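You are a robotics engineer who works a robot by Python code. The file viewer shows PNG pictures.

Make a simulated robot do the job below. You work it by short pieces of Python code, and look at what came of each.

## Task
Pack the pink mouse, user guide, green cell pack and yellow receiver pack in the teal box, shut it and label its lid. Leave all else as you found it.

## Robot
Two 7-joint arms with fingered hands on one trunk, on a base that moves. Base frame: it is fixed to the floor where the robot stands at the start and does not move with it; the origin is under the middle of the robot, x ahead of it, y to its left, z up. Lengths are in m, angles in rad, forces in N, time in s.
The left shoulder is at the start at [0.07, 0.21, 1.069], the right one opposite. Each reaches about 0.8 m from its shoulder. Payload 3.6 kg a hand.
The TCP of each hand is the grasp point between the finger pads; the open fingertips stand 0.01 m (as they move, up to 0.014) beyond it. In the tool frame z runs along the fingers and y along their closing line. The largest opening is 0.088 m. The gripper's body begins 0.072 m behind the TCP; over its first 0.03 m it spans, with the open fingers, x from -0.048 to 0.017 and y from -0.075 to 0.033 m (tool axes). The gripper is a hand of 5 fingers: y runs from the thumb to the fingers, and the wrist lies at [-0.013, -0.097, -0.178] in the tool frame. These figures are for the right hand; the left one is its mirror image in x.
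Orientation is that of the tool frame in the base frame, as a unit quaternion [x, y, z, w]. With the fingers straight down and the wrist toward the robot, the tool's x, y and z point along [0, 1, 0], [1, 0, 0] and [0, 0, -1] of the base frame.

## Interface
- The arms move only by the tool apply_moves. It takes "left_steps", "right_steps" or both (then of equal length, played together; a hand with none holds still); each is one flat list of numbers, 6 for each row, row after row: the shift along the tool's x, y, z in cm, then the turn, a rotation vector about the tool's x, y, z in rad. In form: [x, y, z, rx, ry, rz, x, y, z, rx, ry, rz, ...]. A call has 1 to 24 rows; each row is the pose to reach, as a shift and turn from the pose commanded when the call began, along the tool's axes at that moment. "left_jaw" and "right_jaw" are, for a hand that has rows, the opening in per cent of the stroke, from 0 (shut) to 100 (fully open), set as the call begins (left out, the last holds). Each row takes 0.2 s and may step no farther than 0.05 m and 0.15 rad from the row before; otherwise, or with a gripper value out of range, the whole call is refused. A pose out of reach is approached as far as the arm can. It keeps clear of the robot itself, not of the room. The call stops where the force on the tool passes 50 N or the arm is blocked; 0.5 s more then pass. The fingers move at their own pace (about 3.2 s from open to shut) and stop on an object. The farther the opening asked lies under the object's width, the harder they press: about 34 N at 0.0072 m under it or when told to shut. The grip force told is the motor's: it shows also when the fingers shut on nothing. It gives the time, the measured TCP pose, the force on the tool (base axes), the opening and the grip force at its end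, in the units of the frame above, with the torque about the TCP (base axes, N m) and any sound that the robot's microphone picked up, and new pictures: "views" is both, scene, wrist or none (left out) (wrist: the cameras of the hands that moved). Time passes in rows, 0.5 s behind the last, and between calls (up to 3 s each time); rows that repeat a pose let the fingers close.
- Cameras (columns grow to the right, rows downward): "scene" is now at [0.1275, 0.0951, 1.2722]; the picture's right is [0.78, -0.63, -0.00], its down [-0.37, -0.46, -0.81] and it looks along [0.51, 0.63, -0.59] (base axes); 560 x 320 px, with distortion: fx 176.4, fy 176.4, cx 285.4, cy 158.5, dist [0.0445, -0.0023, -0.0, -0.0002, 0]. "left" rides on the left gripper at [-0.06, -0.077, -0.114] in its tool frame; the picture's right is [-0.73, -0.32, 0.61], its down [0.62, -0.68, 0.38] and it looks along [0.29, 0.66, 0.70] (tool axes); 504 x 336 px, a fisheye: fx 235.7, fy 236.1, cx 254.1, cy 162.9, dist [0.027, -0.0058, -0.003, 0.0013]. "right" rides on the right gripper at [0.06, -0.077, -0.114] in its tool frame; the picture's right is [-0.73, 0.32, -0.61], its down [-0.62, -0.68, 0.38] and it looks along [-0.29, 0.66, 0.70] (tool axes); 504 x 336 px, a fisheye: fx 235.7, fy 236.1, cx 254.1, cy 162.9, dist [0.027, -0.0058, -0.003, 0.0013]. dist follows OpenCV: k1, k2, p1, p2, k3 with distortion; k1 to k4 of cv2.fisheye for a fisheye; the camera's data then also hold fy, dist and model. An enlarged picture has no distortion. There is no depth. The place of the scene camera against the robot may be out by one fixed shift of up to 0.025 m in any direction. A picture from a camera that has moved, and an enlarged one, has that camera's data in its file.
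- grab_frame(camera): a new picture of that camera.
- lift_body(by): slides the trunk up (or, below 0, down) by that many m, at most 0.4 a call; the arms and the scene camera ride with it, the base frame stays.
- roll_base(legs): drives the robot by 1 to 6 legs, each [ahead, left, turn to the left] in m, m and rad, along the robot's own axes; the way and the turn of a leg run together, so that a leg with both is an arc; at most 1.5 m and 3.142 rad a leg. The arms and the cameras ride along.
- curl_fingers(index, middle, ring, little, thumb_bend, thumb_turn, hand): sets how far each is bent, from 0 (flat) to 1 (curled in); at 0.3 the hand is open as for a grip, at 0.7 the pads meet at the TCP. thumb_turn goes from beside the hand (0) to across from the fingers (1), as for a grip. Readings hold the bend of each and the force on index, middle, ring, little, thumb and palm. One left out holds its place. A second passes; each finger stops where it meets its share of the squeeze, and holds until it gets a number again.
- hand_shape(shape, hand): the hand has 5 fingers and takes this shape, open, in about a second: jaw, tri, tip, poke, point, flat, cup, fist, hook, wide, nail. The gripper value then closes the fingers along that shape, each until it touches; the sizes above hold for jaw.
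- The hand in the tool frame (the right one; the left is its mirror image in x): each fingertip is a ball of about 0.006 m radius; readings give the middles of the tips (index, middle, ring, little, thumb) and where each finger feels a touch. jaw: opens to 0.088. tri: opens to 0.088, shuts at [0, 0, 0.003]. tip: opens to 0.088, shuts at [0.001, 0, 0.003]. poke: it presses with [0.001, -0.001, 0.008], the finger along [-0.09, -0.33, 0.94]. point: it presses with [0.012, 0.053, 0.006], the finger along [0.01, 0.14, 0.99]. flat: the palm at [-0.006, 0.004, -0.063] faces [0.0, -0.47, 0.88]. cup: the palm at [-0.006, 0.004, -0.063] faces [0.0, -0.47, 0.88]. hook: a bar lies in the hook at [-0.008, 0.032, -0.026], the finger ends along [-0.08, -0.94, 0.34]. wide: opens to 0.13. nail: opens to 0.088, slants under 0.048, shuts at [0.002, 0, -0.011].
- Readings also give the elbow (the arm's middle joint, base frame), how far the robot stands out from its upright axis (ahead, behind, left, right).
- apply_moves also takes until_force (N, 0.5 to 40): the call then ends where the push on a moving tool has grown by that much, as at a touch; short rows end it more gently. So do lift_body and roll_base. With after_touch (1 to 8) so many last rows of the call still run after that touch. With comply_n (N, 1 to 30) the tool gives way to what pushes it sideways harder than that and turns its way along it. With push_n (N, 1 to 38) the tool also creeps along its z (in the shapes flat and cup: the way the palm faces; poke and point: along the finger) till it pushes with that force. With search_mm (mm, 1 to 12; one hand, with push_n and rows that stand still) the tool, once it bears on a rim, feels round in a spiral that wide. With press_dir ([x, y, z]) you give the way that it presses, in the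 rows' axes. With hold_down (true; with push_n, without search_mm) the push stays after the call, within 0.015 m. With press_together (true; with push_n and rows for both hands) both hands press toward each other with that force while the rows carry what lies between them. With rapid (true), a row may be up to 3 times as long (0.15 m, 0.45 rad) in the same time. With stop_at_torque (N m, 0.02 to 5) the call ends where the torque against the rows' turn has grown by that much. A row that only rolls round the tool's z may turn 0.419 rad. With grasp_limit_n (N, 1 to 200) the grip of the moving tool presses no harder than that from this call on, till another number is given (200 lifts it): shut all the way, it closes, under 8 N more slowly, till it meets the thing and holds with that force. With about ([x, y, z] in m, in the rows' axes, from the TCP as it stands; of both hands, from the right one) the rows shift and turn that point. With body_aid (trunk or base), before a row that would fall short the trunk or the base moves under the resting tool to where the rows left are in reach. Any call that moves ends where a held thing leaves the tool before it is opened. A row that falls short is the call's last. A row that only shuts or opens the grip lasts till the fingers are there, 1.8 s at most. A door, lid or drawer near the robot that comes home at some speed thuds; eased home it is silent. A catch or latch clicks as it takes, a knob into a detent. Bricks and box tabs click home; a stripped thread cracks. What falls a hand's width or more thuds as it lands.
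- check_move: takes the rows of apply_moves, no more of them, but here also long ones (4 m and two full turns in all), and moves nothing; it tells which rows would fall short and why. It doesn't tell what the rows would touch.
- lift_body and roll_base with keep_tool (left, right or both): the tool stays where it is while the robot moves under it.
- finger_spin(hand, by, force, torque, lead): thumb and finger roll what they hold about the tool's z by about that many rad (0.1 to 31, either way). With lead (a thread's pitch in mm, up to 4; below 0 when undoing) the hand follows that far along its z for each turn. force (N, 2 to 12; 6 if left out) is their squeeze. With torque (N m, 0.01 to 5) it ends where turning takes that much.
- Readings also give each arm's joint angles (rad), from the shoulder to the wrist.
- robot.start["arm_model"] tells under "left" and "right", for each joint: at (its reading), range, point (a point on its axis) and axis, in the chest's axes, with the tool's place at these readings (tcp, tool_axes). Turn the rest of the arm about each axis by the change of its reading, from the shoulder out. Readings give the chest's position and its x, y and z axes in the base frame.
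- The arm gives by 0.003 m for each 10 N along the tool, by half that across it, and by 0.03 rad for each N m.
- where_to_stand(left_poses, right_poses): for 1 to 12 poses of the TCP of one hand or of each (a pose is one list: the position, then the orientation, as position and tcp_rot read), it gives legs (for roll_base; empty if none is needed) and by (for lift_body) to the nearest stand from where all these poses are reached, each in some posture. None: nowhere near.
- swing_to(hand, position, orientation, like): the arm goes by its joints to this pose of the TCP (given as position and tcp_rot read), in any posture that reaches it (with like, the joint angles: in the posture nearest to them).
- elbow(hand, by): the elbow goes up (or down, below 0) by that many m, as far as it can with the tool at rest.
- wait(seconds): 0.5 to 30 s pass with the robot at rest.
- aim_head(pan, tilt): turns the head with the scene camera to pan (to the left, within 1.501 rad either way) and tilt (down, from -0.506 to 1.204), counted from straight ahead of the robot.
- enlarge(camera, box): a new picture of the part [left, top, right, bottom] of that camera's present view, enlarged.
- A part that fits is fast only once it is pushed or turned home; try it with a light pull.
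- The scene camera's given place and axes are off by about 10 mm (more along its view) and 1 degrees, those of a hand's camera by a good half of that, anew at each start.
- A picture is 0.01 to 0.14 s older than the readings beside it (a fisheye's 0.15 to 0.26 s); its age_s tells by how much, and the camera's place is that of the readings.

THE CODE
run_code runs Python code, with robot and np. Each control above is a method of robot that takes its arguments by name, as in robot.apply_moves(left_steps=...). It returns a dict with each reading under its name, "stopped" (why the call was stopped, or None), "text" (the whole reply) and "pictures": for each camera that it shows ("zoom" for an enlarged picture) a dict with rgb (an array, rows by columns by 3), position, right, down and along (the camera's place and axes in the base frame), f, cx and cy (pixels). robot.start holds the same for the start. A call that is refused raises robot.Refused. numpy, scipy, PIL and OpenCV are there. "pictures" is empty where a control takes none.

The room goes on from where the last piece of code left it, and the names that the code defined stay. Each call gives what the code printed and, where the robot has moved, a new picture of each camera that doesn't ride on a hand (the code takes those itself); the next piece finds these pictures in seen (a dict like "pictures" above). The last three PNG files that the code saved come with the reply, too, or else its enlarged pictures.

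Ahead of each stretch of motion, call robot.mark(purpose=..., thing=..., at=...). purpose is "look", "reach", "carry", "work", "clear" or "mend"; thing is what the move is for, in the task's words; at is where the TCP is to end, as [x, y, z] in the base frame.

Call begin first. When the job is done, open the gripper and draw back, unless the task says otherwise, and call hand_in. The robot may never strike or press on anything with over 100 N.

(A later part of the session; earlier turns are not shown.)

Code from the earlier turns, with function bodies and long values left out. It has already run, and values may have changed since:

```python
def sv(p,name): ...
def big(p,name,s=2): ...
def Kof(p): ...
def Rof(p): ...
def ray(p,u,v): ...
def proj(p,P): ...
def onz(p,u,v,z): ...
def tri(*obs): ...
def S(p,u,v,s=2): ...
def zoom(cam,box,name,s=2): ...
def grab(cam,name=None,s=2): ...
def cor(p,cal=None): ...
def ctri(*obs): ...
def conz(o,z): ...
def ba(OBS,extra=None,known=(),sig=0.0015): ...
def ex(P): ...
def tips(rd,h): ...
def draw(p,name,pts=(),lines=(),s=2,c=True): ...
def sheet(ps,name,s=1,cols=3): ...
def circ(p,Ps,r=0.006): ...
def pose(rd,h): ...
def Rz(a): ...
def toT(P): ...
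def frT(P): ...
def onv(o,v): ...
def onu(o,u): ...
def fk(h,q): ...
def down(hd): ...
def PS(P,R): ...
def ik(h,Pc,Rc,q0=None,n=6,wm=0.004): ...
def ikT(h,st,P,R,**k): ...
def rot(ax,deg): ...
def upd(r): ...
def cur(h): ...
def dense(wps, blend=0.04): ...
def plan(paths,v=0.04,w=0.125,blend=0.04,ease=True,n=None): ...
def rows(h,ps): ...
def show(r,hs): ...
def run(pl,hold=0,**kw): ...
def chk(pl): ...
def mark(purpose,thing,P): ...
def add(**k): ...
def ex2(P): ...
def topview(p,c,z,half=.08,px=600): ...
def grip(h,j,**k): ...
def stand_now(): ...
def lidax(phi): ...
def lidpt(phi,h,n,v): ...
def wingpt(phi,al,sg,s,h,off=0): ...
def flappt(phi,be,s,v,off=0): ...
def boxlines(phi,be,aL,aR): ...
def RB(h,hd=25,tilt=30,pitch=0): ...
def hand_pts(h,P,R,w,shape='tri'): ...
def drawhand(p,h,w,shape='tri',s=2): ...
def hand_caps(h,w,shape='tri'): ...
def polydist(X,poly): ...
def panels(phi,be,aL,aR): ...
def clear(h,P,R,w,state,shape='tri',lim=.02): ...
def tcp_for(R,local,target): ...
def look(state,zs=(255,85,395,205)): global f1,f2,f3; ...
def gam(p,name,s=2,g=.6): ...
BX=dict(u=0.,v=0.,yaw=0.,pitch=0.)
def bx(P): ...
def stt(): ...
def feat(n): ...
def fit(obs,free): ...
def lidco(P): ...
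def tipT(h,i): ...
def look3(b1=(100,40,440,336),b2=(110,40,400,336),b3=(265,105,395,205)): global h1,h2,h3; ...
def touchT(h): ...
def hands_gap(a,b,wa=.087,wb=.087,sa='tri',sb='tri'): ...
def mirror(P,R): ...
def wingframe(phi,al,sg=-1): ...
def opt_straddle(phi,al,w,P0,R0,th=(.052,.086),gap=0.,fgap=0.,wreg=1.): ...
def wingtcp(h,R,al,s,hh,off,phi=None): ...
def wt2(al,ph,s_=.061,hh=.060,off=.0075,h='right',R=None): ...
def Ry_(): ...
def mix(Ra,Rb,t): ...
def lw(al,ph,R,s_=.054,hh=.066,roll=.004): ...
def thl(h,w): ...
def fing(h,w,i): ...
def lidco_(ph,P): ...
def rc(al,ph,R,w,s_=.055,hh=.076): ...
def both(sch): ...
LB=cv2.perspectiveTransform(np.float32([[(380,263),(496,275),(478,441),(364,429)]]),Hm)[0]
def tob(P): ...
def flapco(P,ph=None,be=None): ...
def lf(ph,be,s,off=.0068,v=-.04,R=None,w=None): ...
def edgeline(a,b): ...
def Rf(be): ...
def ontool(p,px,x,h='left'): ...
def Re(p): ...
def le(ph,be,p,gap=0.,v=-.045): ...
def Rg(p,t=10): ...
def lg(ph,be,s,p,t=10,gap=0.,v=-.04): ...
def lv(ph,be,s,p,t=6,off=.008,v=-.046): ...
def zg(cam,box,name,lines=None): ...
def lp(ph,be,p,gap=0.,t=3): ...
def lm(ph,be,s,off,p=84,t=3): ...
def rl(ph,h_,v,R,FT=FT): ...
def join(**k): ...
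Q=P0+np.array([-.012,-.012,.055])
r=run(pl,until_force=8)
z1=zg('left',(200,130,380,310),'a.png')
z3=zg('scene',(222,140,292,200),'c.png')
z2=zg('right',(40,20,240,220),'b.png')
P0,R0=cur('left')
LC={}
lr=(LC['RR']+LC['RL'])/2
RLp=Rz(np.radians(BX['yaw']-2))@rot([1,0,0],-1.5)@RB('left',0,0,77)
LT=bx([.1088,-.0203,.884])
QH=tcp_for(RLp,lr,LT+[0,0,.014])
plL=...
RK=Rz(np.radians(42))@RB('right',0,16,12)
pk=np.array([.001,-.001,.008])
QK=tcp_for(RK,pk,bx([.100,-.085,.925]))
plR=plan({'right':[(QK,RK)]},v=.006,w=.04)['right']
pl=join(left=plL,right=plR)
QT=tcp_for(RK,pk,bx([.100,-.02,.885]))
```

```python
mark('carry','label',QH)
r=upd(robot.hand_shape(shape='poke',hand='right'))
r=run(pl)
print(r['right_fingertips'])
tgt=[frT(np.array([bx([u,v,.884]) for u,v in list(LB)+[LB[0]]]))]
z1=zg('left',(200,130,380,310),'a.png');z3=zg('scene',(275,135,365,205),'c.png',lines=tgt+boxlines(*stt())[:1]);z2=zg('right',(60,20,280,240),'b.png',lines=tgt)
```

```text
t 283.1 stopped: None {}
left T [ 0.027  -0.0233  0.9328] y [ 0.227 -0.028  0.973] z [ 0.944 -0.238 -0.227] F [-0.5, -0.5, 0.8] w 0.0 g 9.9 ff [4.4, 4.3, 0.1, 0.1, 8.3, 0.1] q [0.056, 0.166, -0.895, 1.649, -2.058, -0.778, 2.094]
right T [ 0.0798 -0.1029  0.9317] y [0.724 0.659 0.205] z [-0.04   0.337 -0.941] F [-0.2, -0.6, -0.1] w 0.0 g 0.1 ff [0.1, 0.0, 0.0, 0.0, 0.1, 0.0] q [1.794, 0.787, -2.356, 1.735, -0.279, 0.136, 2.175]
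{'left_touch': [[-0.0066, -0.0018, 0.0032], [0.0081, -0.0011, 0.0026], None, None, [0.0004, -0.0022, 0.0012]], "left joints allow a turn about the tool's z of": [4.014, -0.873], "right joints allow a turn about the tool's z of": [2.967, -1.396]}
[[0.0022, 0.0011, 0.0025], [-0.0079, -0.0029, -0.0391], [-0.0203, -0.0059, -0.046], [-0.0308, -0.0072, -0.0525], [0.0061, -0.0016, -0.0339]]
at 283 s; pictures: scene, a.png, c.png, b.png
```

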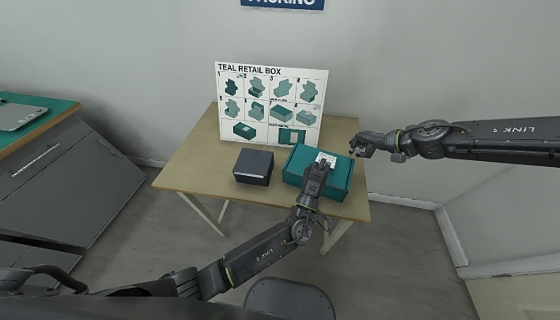

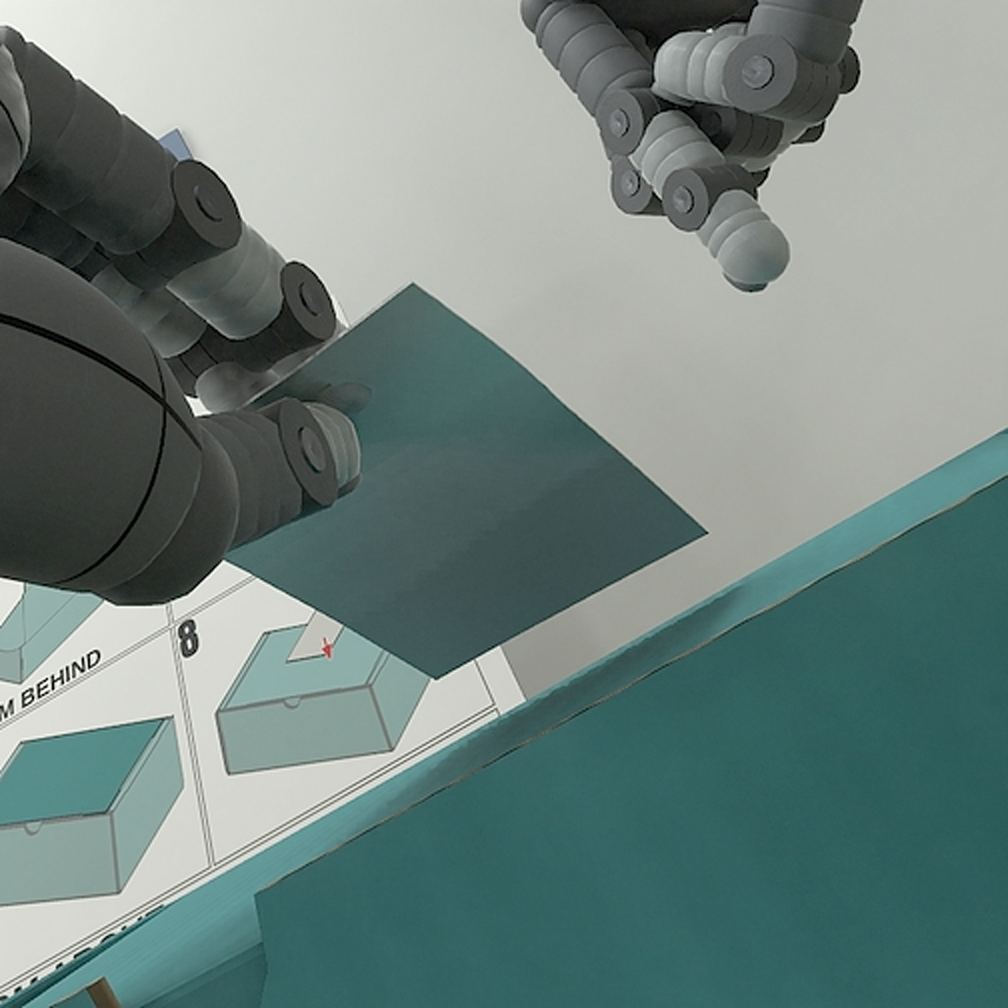

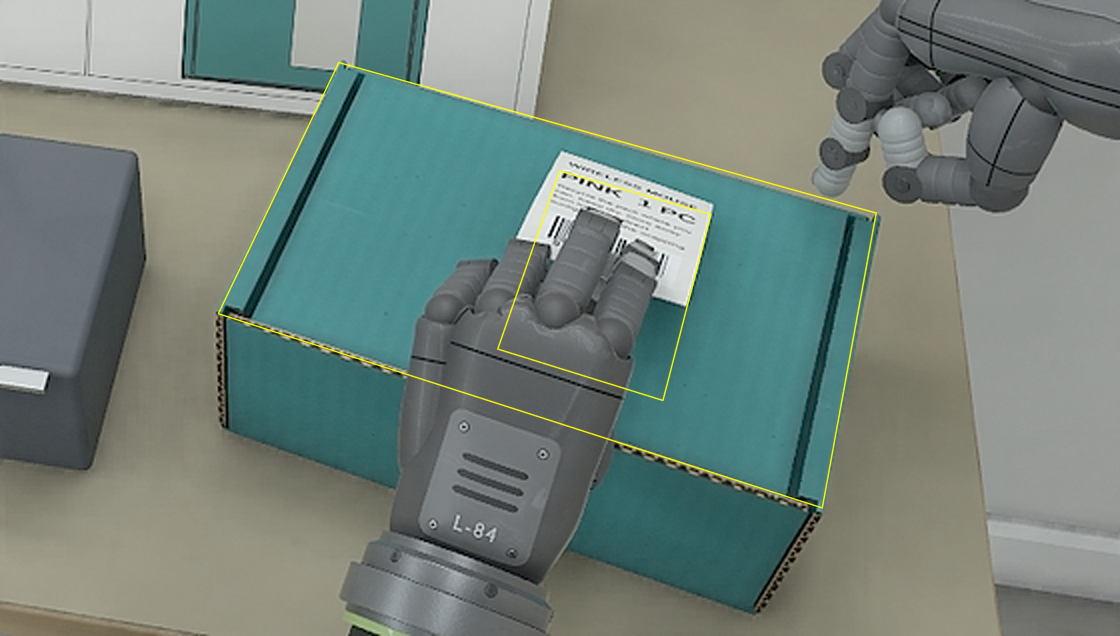

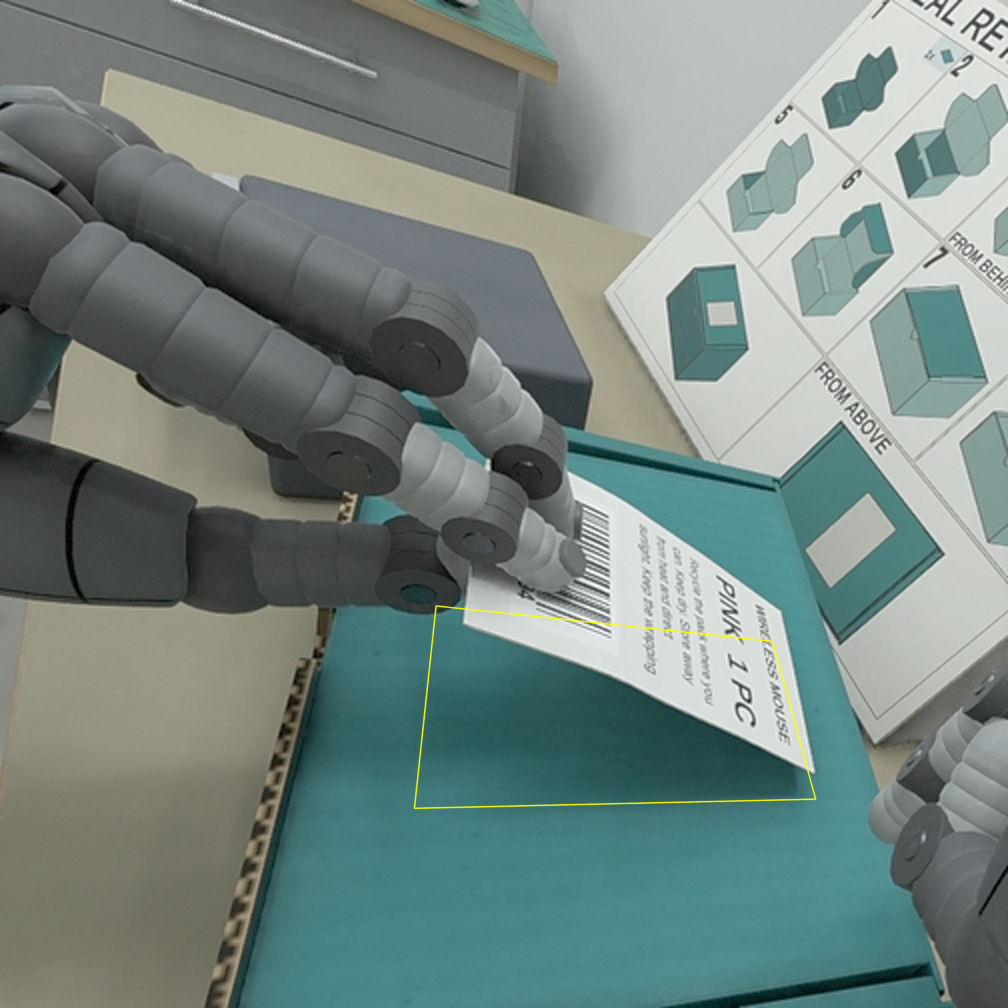

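```python
LCb={}
for n,a,b,c in [('RR',(708,533),(714,203),(815,771)),('RL',(437,679),(561,152),(780,609)),('FR',(413,283),(686,306),(464,624))]:
    x=ctri(S(z1,*a),S(z3,*b),S(z2,*c));LCb[n]=tob(toT(x[0]));print(n,x[1],LCb[n],tob(toT(conz(S(z3,*b),LCb[n][2]))))
for n,b in [('BLT',(342,64)),('BRT',(880,217)),('FRT',(824,511)),('FLT',(218,313))]: print(n,tob(toT(conz(S(z3,*b),.8845))))
```

```text
RR [0.0001, 0.0001, 0.0001] [ 0.1042 -0.0495  0.896 ] [ 0.1041 -0.0496  0.896 ]
RL [0.0005, 0.0006, 0.0003] [0.1066 0.0099 0.8978] [0.1062 0.0104 0.8978]
FR [0.0008, 0.0009, 0.001] [ 0.0247 -0.0472  0.9348] [ 0.0236 -0.0468  0.9348]
BLT [0.1315 0.1075 0.8845]
BRT [ 0.1304 -0.1112  0.8845]
FRT [-0.0041 -0.1102  0.8845]
FLT [-0.0029  0.1093  0.8845]
at 283 s; pictures: none, as the robot has not moved
```

```python
P0,R0=cur('left');mid=bx((LCb['RR']+LCb['RL'])/2);lr=R0.T@(mid-P0)
R1=Rz(np.radians(1.7))@Ry_()@rot([1,0,0],-1.3)@rot([0,1,0],-3)@Ry_().T@R0
Q1=tcp_for(R1,lr,bx([.1085,-.0213,.8838]));print(Q1,R1[:,2],R1@R0.T@(bx(LCb['RL'])-bx(LCb['RR']))@Ry_())
QK2=tcp_for(RK,pk,bx([.101,-.021,.905]))
pl=join(left=plan({'left':[(Q1,R1)]},v=.003,w=.02)['left'],right=plan({'right':[(QK2+[0,-.015,.012],RK),(QK2,RK)]},v=.009,blend=.01)['right'])
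mark('carry','label',Q1)
r=run(pl)
z1=zg('left',(200,130,380,310),'a.png');z3=zg('scene',(275,135,365,205),'c.png',lines=tgt+boxlines(*stt())[:1]);z2=zg('right',(80,70,300,290),'b.png',lines=tgt)
```

```text
[ 0.0278 -0.0265  0.9159] [ 0.9606 -0.216  -0.1751] [0.0006 0.0594 0.0006]
t 285.6 stopped: None {}
left T [ 0.0289 -0.0264  0.9147] y [0.186 0.009 0.983] z [ 0.96  -0.215 -0.179] F [-0.2, 1.1, -0.4] w 0.0 g 9.8 ff [4.1, 3.3, 0.0, 0.0, 8.0, 0.0] q [0.098, 0.134, -0.944, 1.504, -2.131, -0.922, 2.204]
right T [ 0.0959 -0.0393  0.9148] y [0.731 0.652 0.202] z [-0.039  0.336 -0.941] F [-0.3, 0.7, -0.6] w 0.0 g 0.0 ff [0.1, 0.0, 0.0, 0.1, 0.1, 0.0] q [1.719, 0.595, -2.318, 1.642, -0.215, 0.042, 2.21]
{'left_touch': [[-0.0067, -0.0015, 0.0029], [0.0101, -0.0006, 0.0037], None, None, [0.0, -0.0022, 0.0033]], "left joints allow a turn about the tool's z of": [2.269, -0.873], "right joints allow a turn about the tool's z of": [2.793, -1.396]}
at 286 s; pictures: scene, a.png, c.png, b.png
```

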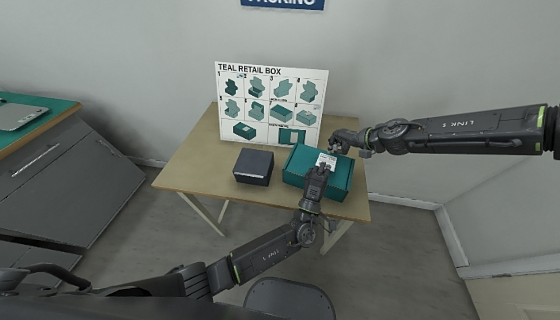

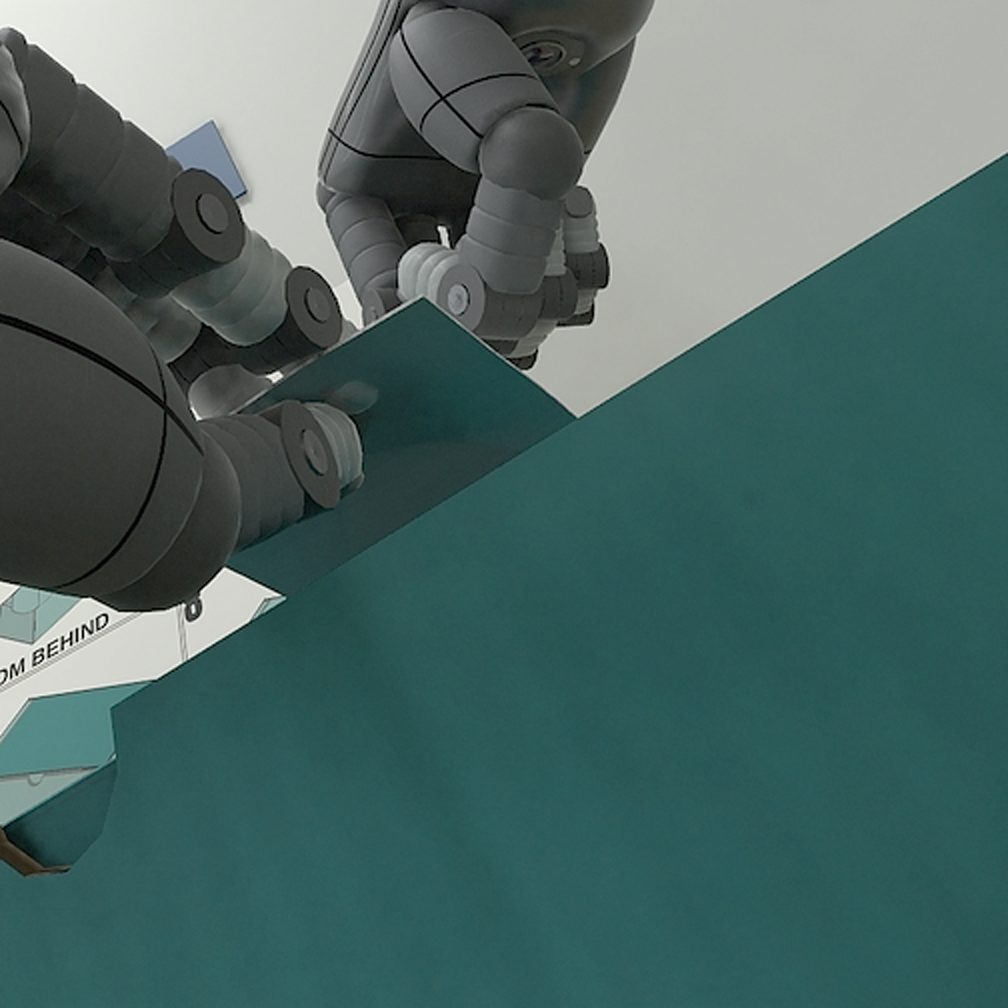

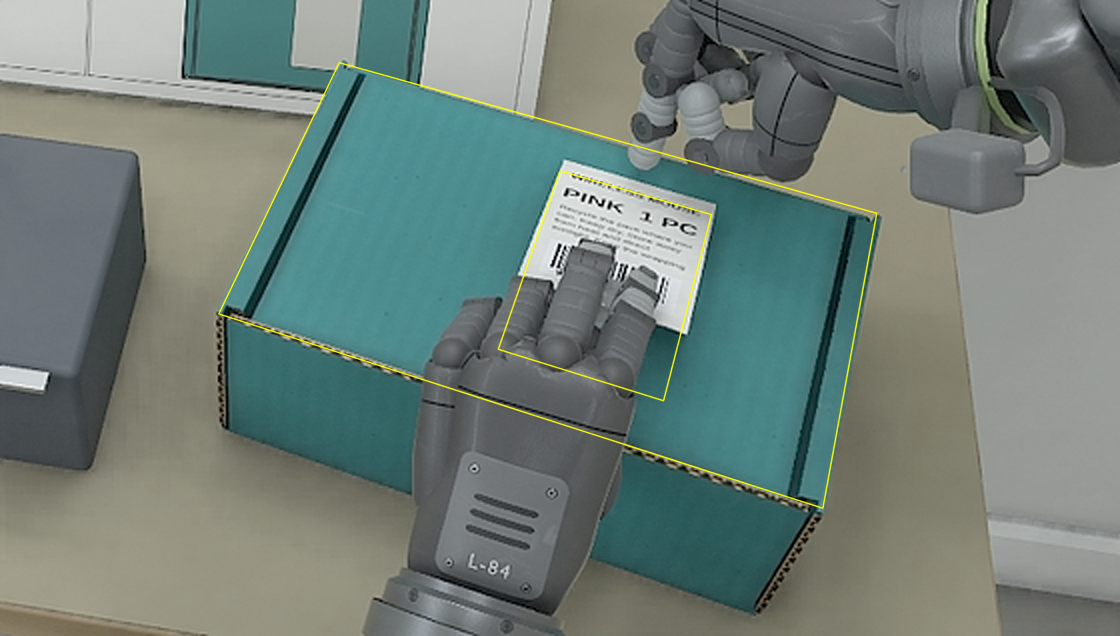

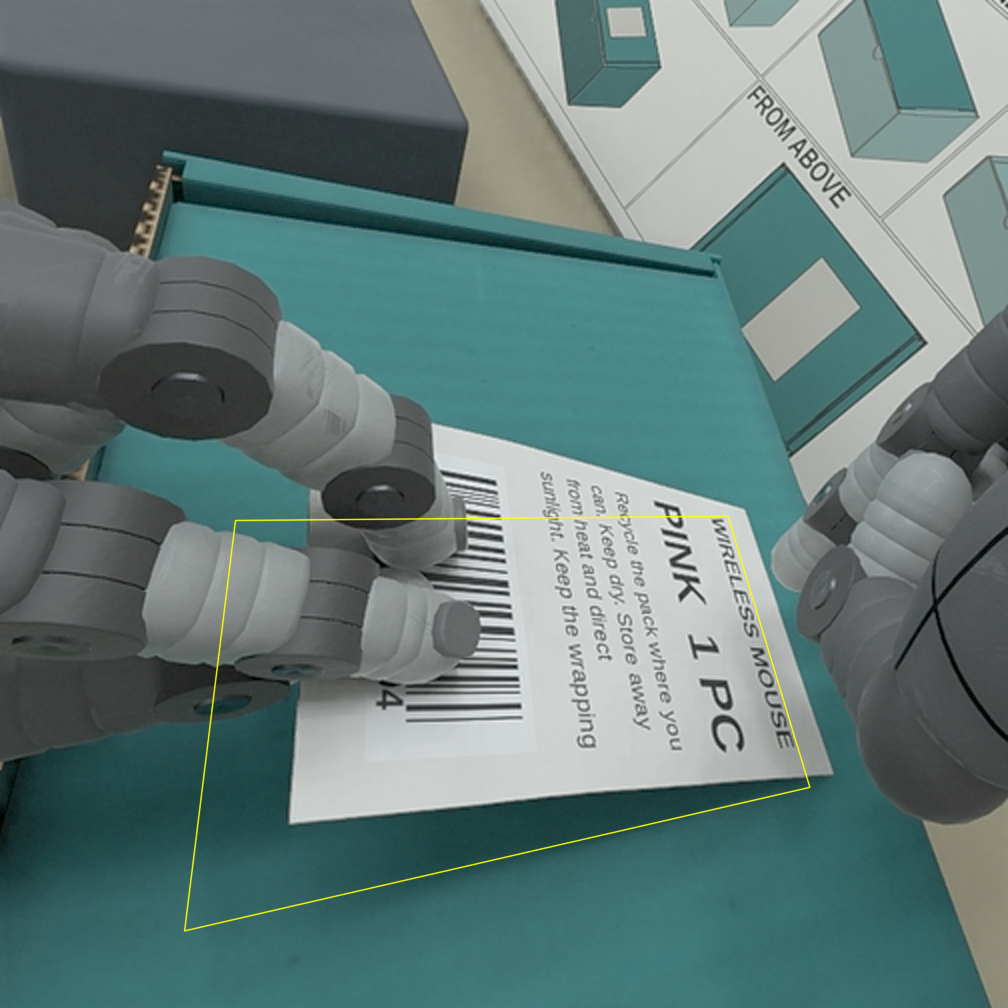

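```python
for n,b,c in [('RR',(715,205),(833,774)),('RL',(564,160),(746,504)),('FR',(689,334),(289,824))]:
    x=ctri(S(z3,*b),S(z2,*c));LCb[n]=tob(toT(x[0]));print(n,x[1],LCb[n])
m=(LCb['RR']+LCb['RL'])/2;dd=np.array([.1078-m[0],-.0213-m[1],0]);print(dd)
P0,R0=cur('left');Q1=P0+Ry_()@dd
QK3=tcp_for(RK,pk,bx([.099,-.021,.895]))
pl=join(left=plan({'left':[(Q1,R0)]},v=.002,ease=False)['left'],right=plan({'right':[(QK3,RK)]},v=.004)['right'])
mark('carry','label',Q1)
r=run(pl,until_force=3)
z3=zg('scene',(275,135,365,205),'c.png',lines=tgt+boxlines(*stt())[:1]);z2=zg('right',(80,70,300,290),'b.png',lines=tgt)
```

```text
RR [0.0007, 0.0007] [ 0.1114 -0.0502  0.8876]
RL [0.0003, 0.0003] [0.111  0.0091 0.8887]
FR [0.0006, 0.0006] [ 0.0291 -0.0507  0.9138]
[-0.0034 -0.0008  0.    ]
t 287.1 stopped: None {}
left T [ 0.0268 -0.0264  0.915 ] y [0.186 0.009 0.983] z [ 0.96  -0.213 -0.18 ] F [0.2, 1.0, -0.4] w 0.0 g 9.7 ff [4.5, 3.5, 0.1, 0.1, 7.9, 0.0] q [0.091, 0.138, -0.948, 1.51, -2.133, -0.925, 2.203]
right T [ 0.0931 -0.0406  0.9013] y [0.727 0.653 0.212] z [-0.031  0.339 -0.94 ] F [0.5, 0.5, -0.3] w 0.0 g 0.1 ff [0.0, 0.0, 0.0, 0.0, 0.0, 0.1] q [1.67, 0.607, -2.292, 1.641, -0.23, 0.021, 2.182]
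{'left_touch': [[-0.007, -0.002, 0.0031], [0.0094, -0.001, 0.0036], None, None, [-0.0003, -0.0021, 0.0029]], "left joints allow a turn about the tool's z of": [2.269, -0.873], "right joints allow a turn about the tool's z of": [2.967, -1.396]}
at 287 s; pictures: scene, c.png, b.png
```

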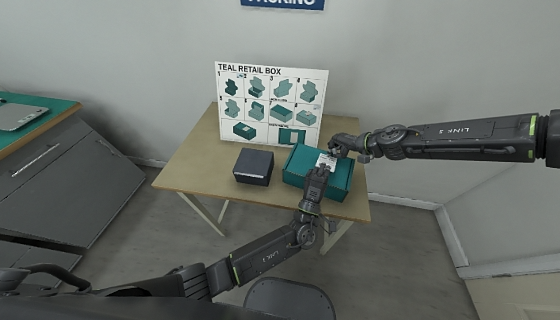

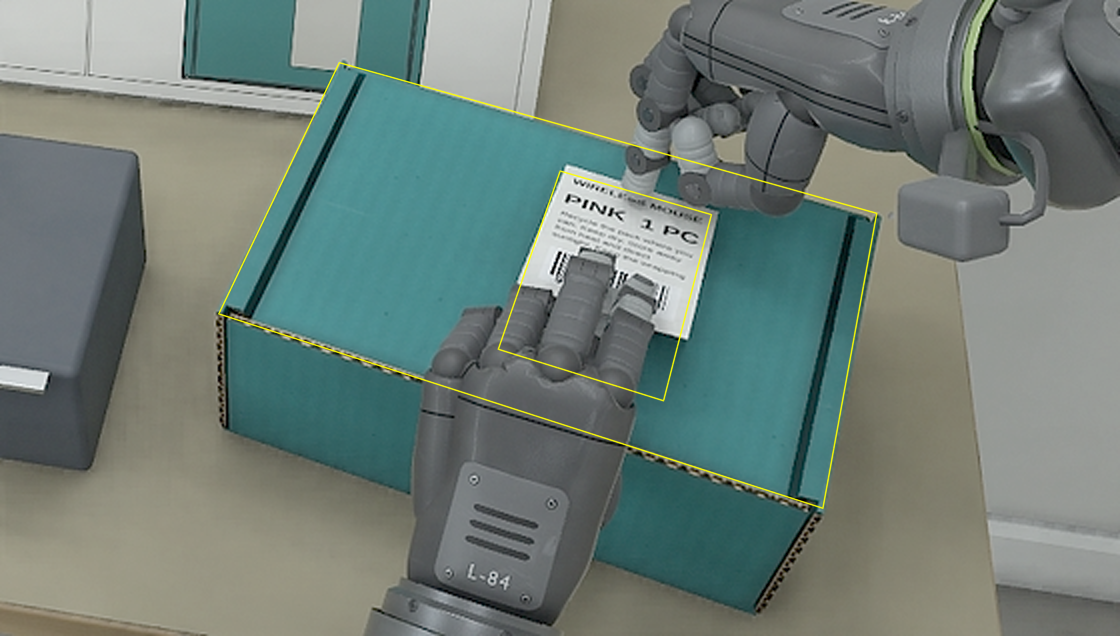

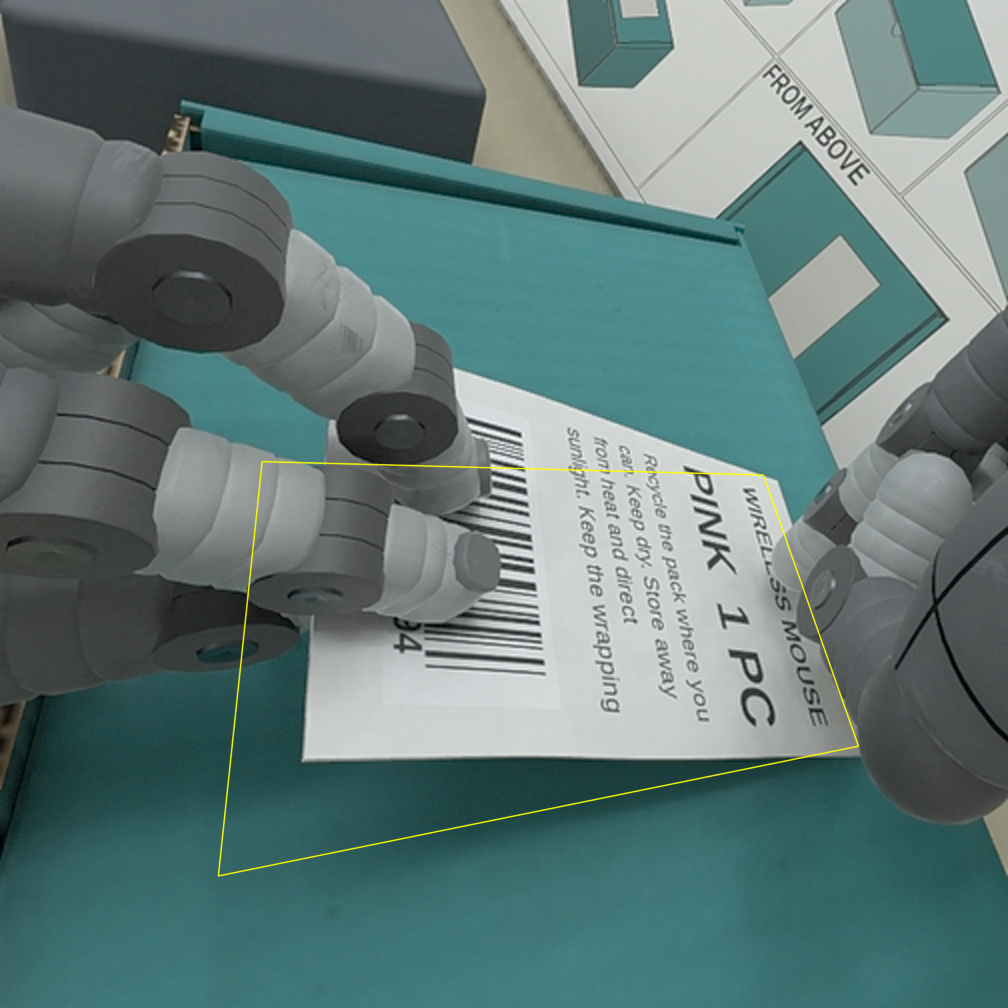

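```python
Pr,Rr=cur('right');Q=Pr+Ry_()@np.array([-.001,0,-.014])
mark('work','label',Q)
r=run(plan({'right':[(Q,Rr)]},v=.002,ease=False),until_force=2.5)
d=cur('right')[1].T@np.array([0,0,-1.])
r=upd(robot.apply_moves(right_steps=[0.]*6*3,push_n=5,hold_down=True,press_dir=[float(x) for x in d]));show(r,['right','left'])
print({k:tob(t) for k,t in touchT('right').items()})
z3=zg('scene',(275,135,365,205),'c.png',lines=tgt+boxlines(*stt())[:1]);z2=zg('right',(80,70,300,290),'b.png',lines=tgt)
```

```text
t 289.0 stopped: stopped in row 7 (right hand): the force on the tool changed by as much as was asked; the commanded pose now lies on the row's line, as far along as the tool got {}
right T [ 0.091  -0.038   0.8924] y [0.729 0.651 0.211] z [-0.031  0.339 -0.94 ] F [0.8, 0.6, 0.5] w 0.0 g 0.1 ff [0.8, 0.0, 0.0, 0.0, 0.0, 0.1] q [1.646, 0.609, -2.281, 1.637, -0.232, 0.014, 2.168]
{'left_touch': [[-0.0071, -0.0023, 0.0032], [0.0088, -0.0014, 0.0023], None, None, [0.0009, -0.0014, 0.0029]], 'right_touch': [[-0.0019, 0.0017, 0.0081], None, None, None, None], "right joints allow a turn about the tool's z of": [2.967, -1.396], 'stopped in row 7 (right hand)': "the force on the tool changed by as much as was asked; the commanded pose now lies on the row's line, as far along as the tool got"}
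t 289.7 stopped: None {}
right T [ 0.091  -0.0384  0.892 ] y [0.726 0.654 0.213] z [-0.032  0.342 -0.939] F [0.1, 0.6, 5.2] w 0.0 g 0.0 ff [5.0, 0.0, 0.0, 0.1, 0.0, 0.0] q [1.641, 0.611, -2.278, 1.634, -0.234, 0.016, 2.162]
left T [ 0.0269 -0.0264  0.9149] y [0.187 0.009 0.982] z [ 0.96  -0.216 -0.18 ] F [0.8, -0.4, -1.3] w 0.0 g 10.0 ff [4.4, 3.3, 0.0, 0.0, 8.1, 0.1] q [0.093, 0.136, -0.948, 1.508, -2.133, -0.925, 2.203]
{'left_mean force': [0.71, -0.33, -0.46], 'left_touch': [[-0.007, -0.0028, 0.0027], [0.0096, -0.0009, 0.0024], None, None, [0.0021, -0.0021, 0.0026]], 'right_mean force': [-0.17, 0.35, 3.04], 'right_still pressing with': 5, 'right_touch': [[-0.003, 0.0026, 0.0075], None, None, None, None], "right joints allow a turn about the tool's z of": [2.967, -1.396]}
{0: array([ 0.1026, -0.019 ,  0.8847])}
at 290 s; pictures: scene, c.png, b.png
```

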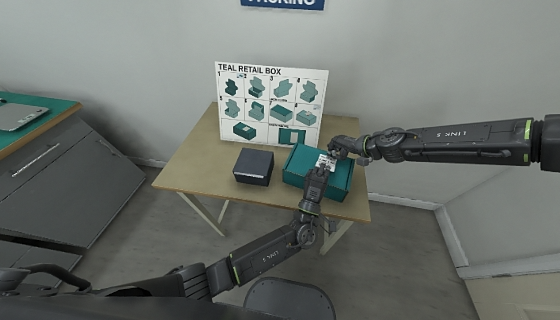

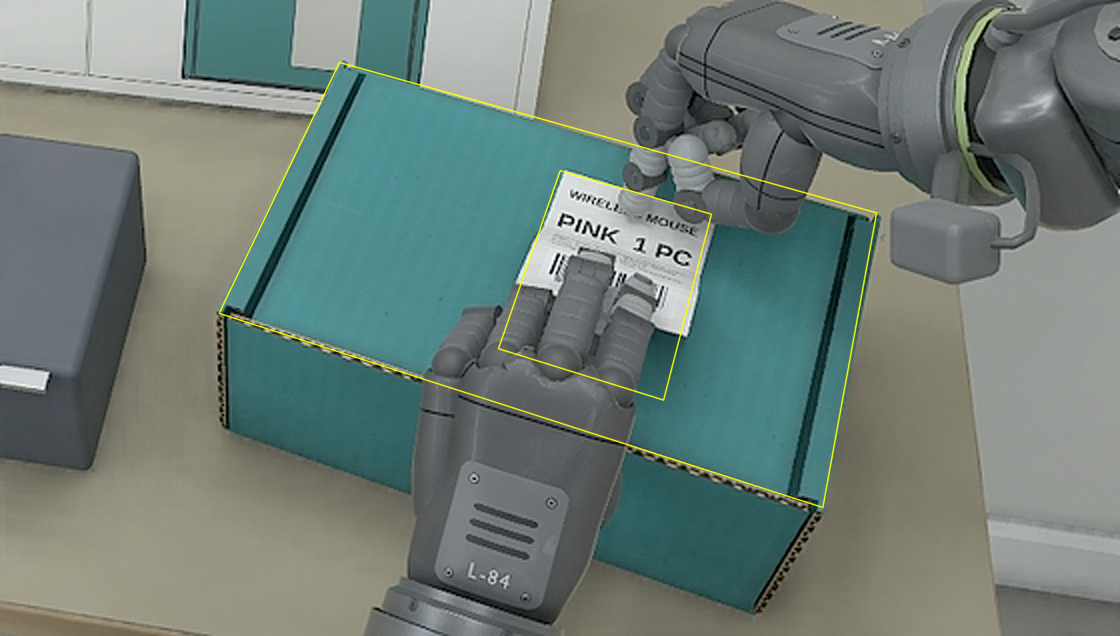

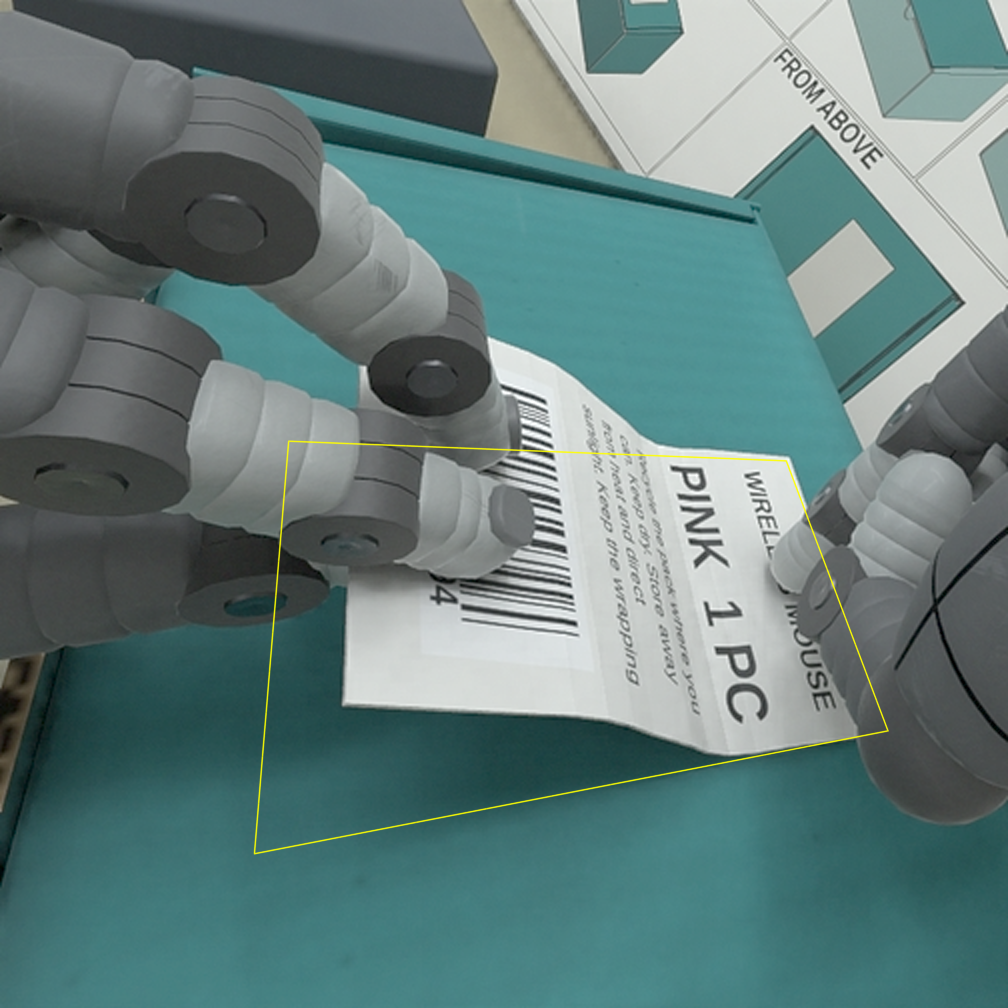

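```python
P0,R0=cur('left');Q=P0+Ry_()@np.array([-.10,.06,.012])
pl={'left':[(P0+[0,0,.002],R0),(P0+Ry_()@np.array([-.002,0,.003]),R0)]+plan({'left':[(P0+Ry_()@np.array([-.04,0,.005]),R0),(Q,R0)]},v=.011,blend=.02)['left']}
c=chk(pl)
mark('clear','label',Q)
r=run(pl,left_jaw=16)
z3=zg('scene',(275,135,365,205),'c.png',lines=tgt+boxlines(*stt())[:1]);z2=zg('right',(80,70,300,290),'b.png',lines=tgt)
```

```text
15 rows: every row is in reach
left fingertips at the last pose, as now bent (base frame): [[0.589, 0.162, 0.928], [0.589, 0.178, 0.928], [0.529, 0.185, 0.931], [0.524, 0.194, 0.931], [0.586, 0.169, 0.92]]
t 293.4 stopped: None {}
left T [-0.0595  0.0508  0.9272] y [0.183 0.01  0.983] z [ 0.96  -0.216 -0.177] F [0.0, -0.6, -0.1] w 0.0143 g 0.0 ff [0.1, 0.0, 0.0, 0.0, 0.8, 0.1] q [-0.15, 0.426, -0.935, 1.873, -2.142, -0.972, 2.173]
{'left_touch': [None, None, None, None, [0.0, -0.0086, 0.0025]], 'right_still pressing with': 5, 'right_touch': [[-0.0031, 0.0029, 0.0072], None, None, None, None], "left joints allow a turn about the tool's z of": [2.269, -1.92]}
at 293 s; pictures: scene, c.png, b.png
```

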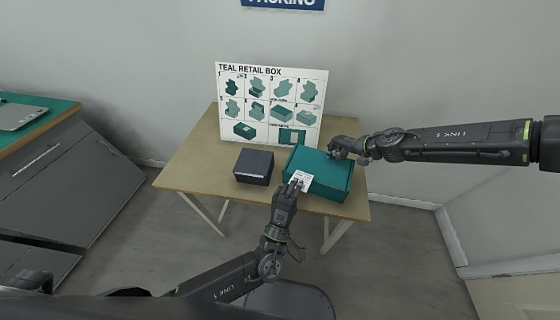

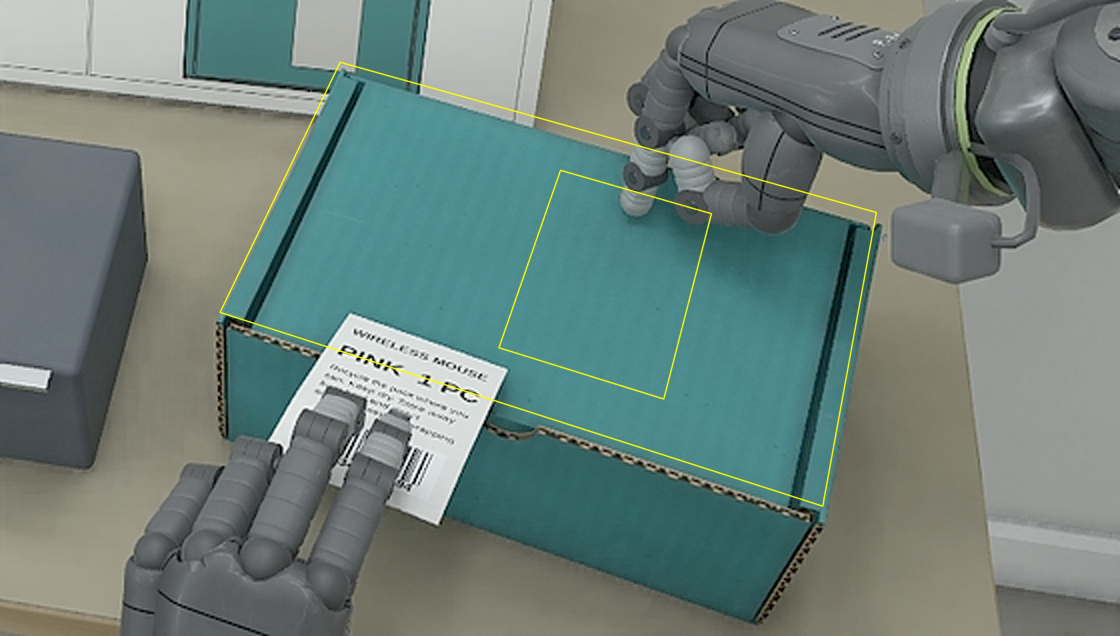

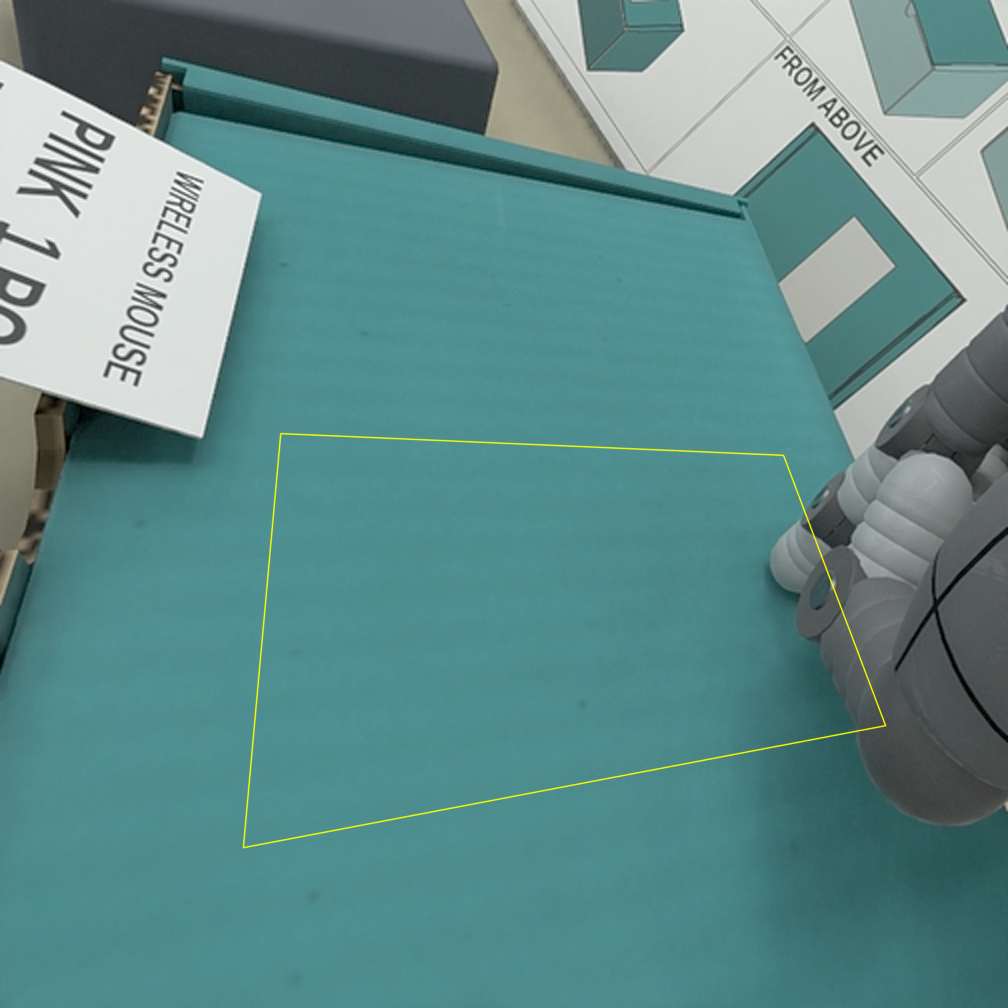

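```python
obs=[('BLT',S(z3,340,71)),('BRT',S(z3,881,227)),('FRT',S(z3,824,523)),('FLT',S(z3,216,321)),('FRB',S(z3,760,624)),('FLB',S(z3,222,438))]
fit(obs,['u','v','yaw'])
z1=zg('left',(200,130,380,310),'a.png')
for n,b,c in [('RR',(508,368),(202,437)),('RL',(350,313),(262,194))]:
    x=ctri(S(z3,*b),S(z2,*c));LCb[n]=tob(toT(x[0]));print(n,x[1],LCb[n])
print(r['left_fingertips'])
```

```text
{'u': -0.0088, 'v': -0.0107, 'yaw': -12.1491, 'pitch': 0.0, 'phi': 90, 'be': 90, 'aL': 87, 'aR': 90.7006} [('BLT', 0.6), ('BRT', 0.7), ('FRT', 0.3), ('FLT', 1.0), ('FRB', 0.6), ('FLB', 0.7)]
RR [0.0007, 0.0007] [0.0153 0.0058 0.8879]
RL [0.0008, 0.0008] [0.0174 0.0659 0.8876]
[[-0.0068, 0.0136, 0.0036], [0.0084, 0.0134, 0.0034], [0.0214, -0.0061, -0.0465], [0.0316, -0.0063, -0.0502], [-0.0002, -0.0146, 0.0035]]
at 293 s; pictures: a.png
```

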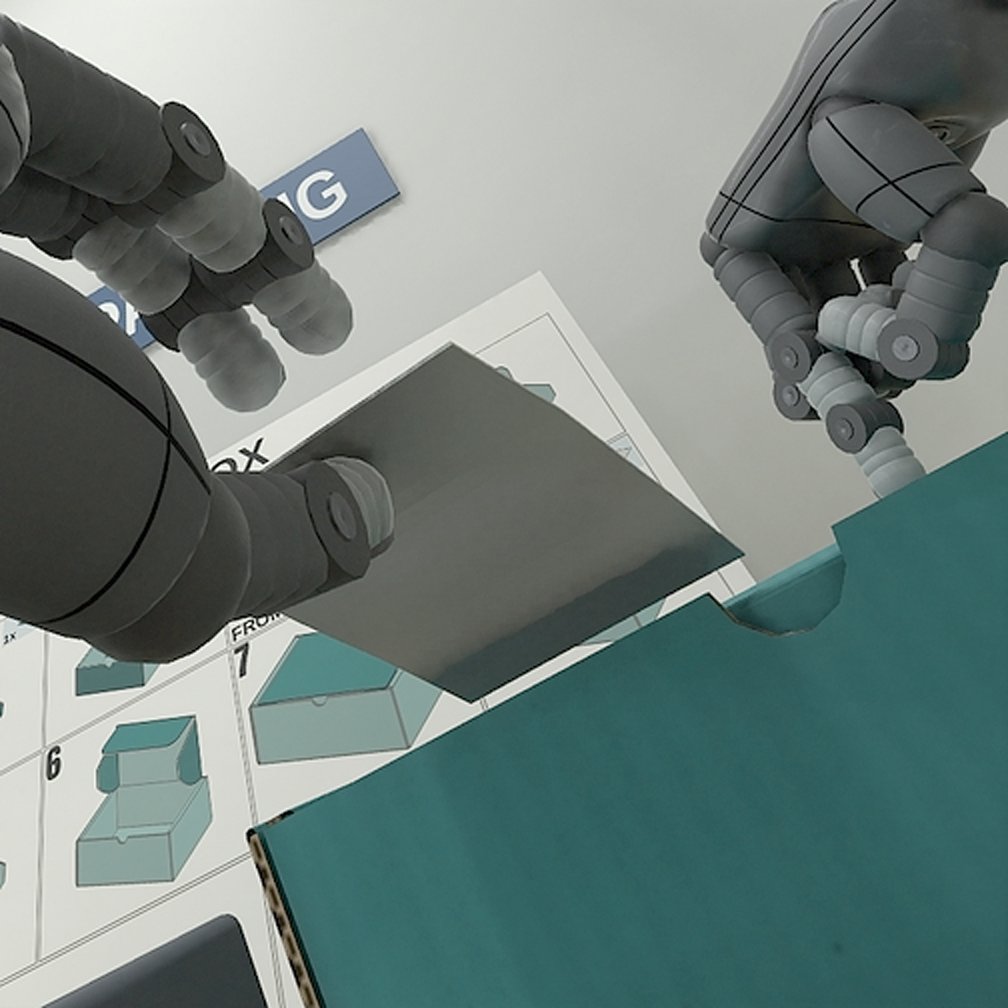

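```python
P0,R0=cur('left');mid=bx((LCb['RR']+LCb['RL'])/2);lr=R0.T@(mid-P0)
R1=Rz(np.radians(1.5))@R0
Q1=tcp_for(R1,lr,bx([.108,-.0203,.893]))
Pr,Rr=cur('right');QK2=tcp_for(RK,pk,bx([.099,-.021,.914]))
pl=join(left=plan({'left':[(P0+[.008,-.005,.016],R0),(Q1+[-.01,.006,.009],R1),(Q1,R1)]},v=.009,blend=.012)['left'],right=plan({'right':[(Pr+[0,0,.015],RK),(QK2,RK)]},v=.006,blend=.006)['right'])
mark('mend','label',Q1)
r=run(pl)
tgt=[frT(np.array([bx([u,v,.884]) for u,v in list(LB)+[LB[0]]]))]
z3=zg('scene',(275,135,365,205),'c.png',lines=tgt+boxlines(*stt())[:1]);z2=zg('right',(80,70,300,290),'b.png',lines=tgt)
```

```text
t 296.8 stopped: None {}
left T [ 0.0189 -0.0251  0.931 ] y [0.184 0.014 0.983] z [ 0.966 -0.186 -0.178] F [0.1, -0.4, -0.1] w 0.0137 g 0.1 ff [0.0, 0.0, 0.0, 0.0, 0.8, 0.1] q [0.066, 0.141, -0.944, 1.588, -2.098, -0.918, 2.114]
right T [ 0.0871 -0.0436  0.9178] y [0.727 0.653 0.212] z [-0.031  0.339 -0.94 ] F [-0.6, -0.2, -0.1] w 0.0 g 0.1 ff [0.0, 0.1, 0.0, 0.1, 0.0, 0.0] q [1.738, 0.62, -2.33, 1.695, -0.199, 0.014, 2.182]
{'left_touch': [None, None, None, None, [0.0005, -0.009, 0.0029]], "left joints allow a turn about the tool's z of": [2.094, -0.698], "right joints allow a turn about the tool's z of": [2.793, -1.571]}
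at 297 s; pictures: scene, c.png, b.png
```

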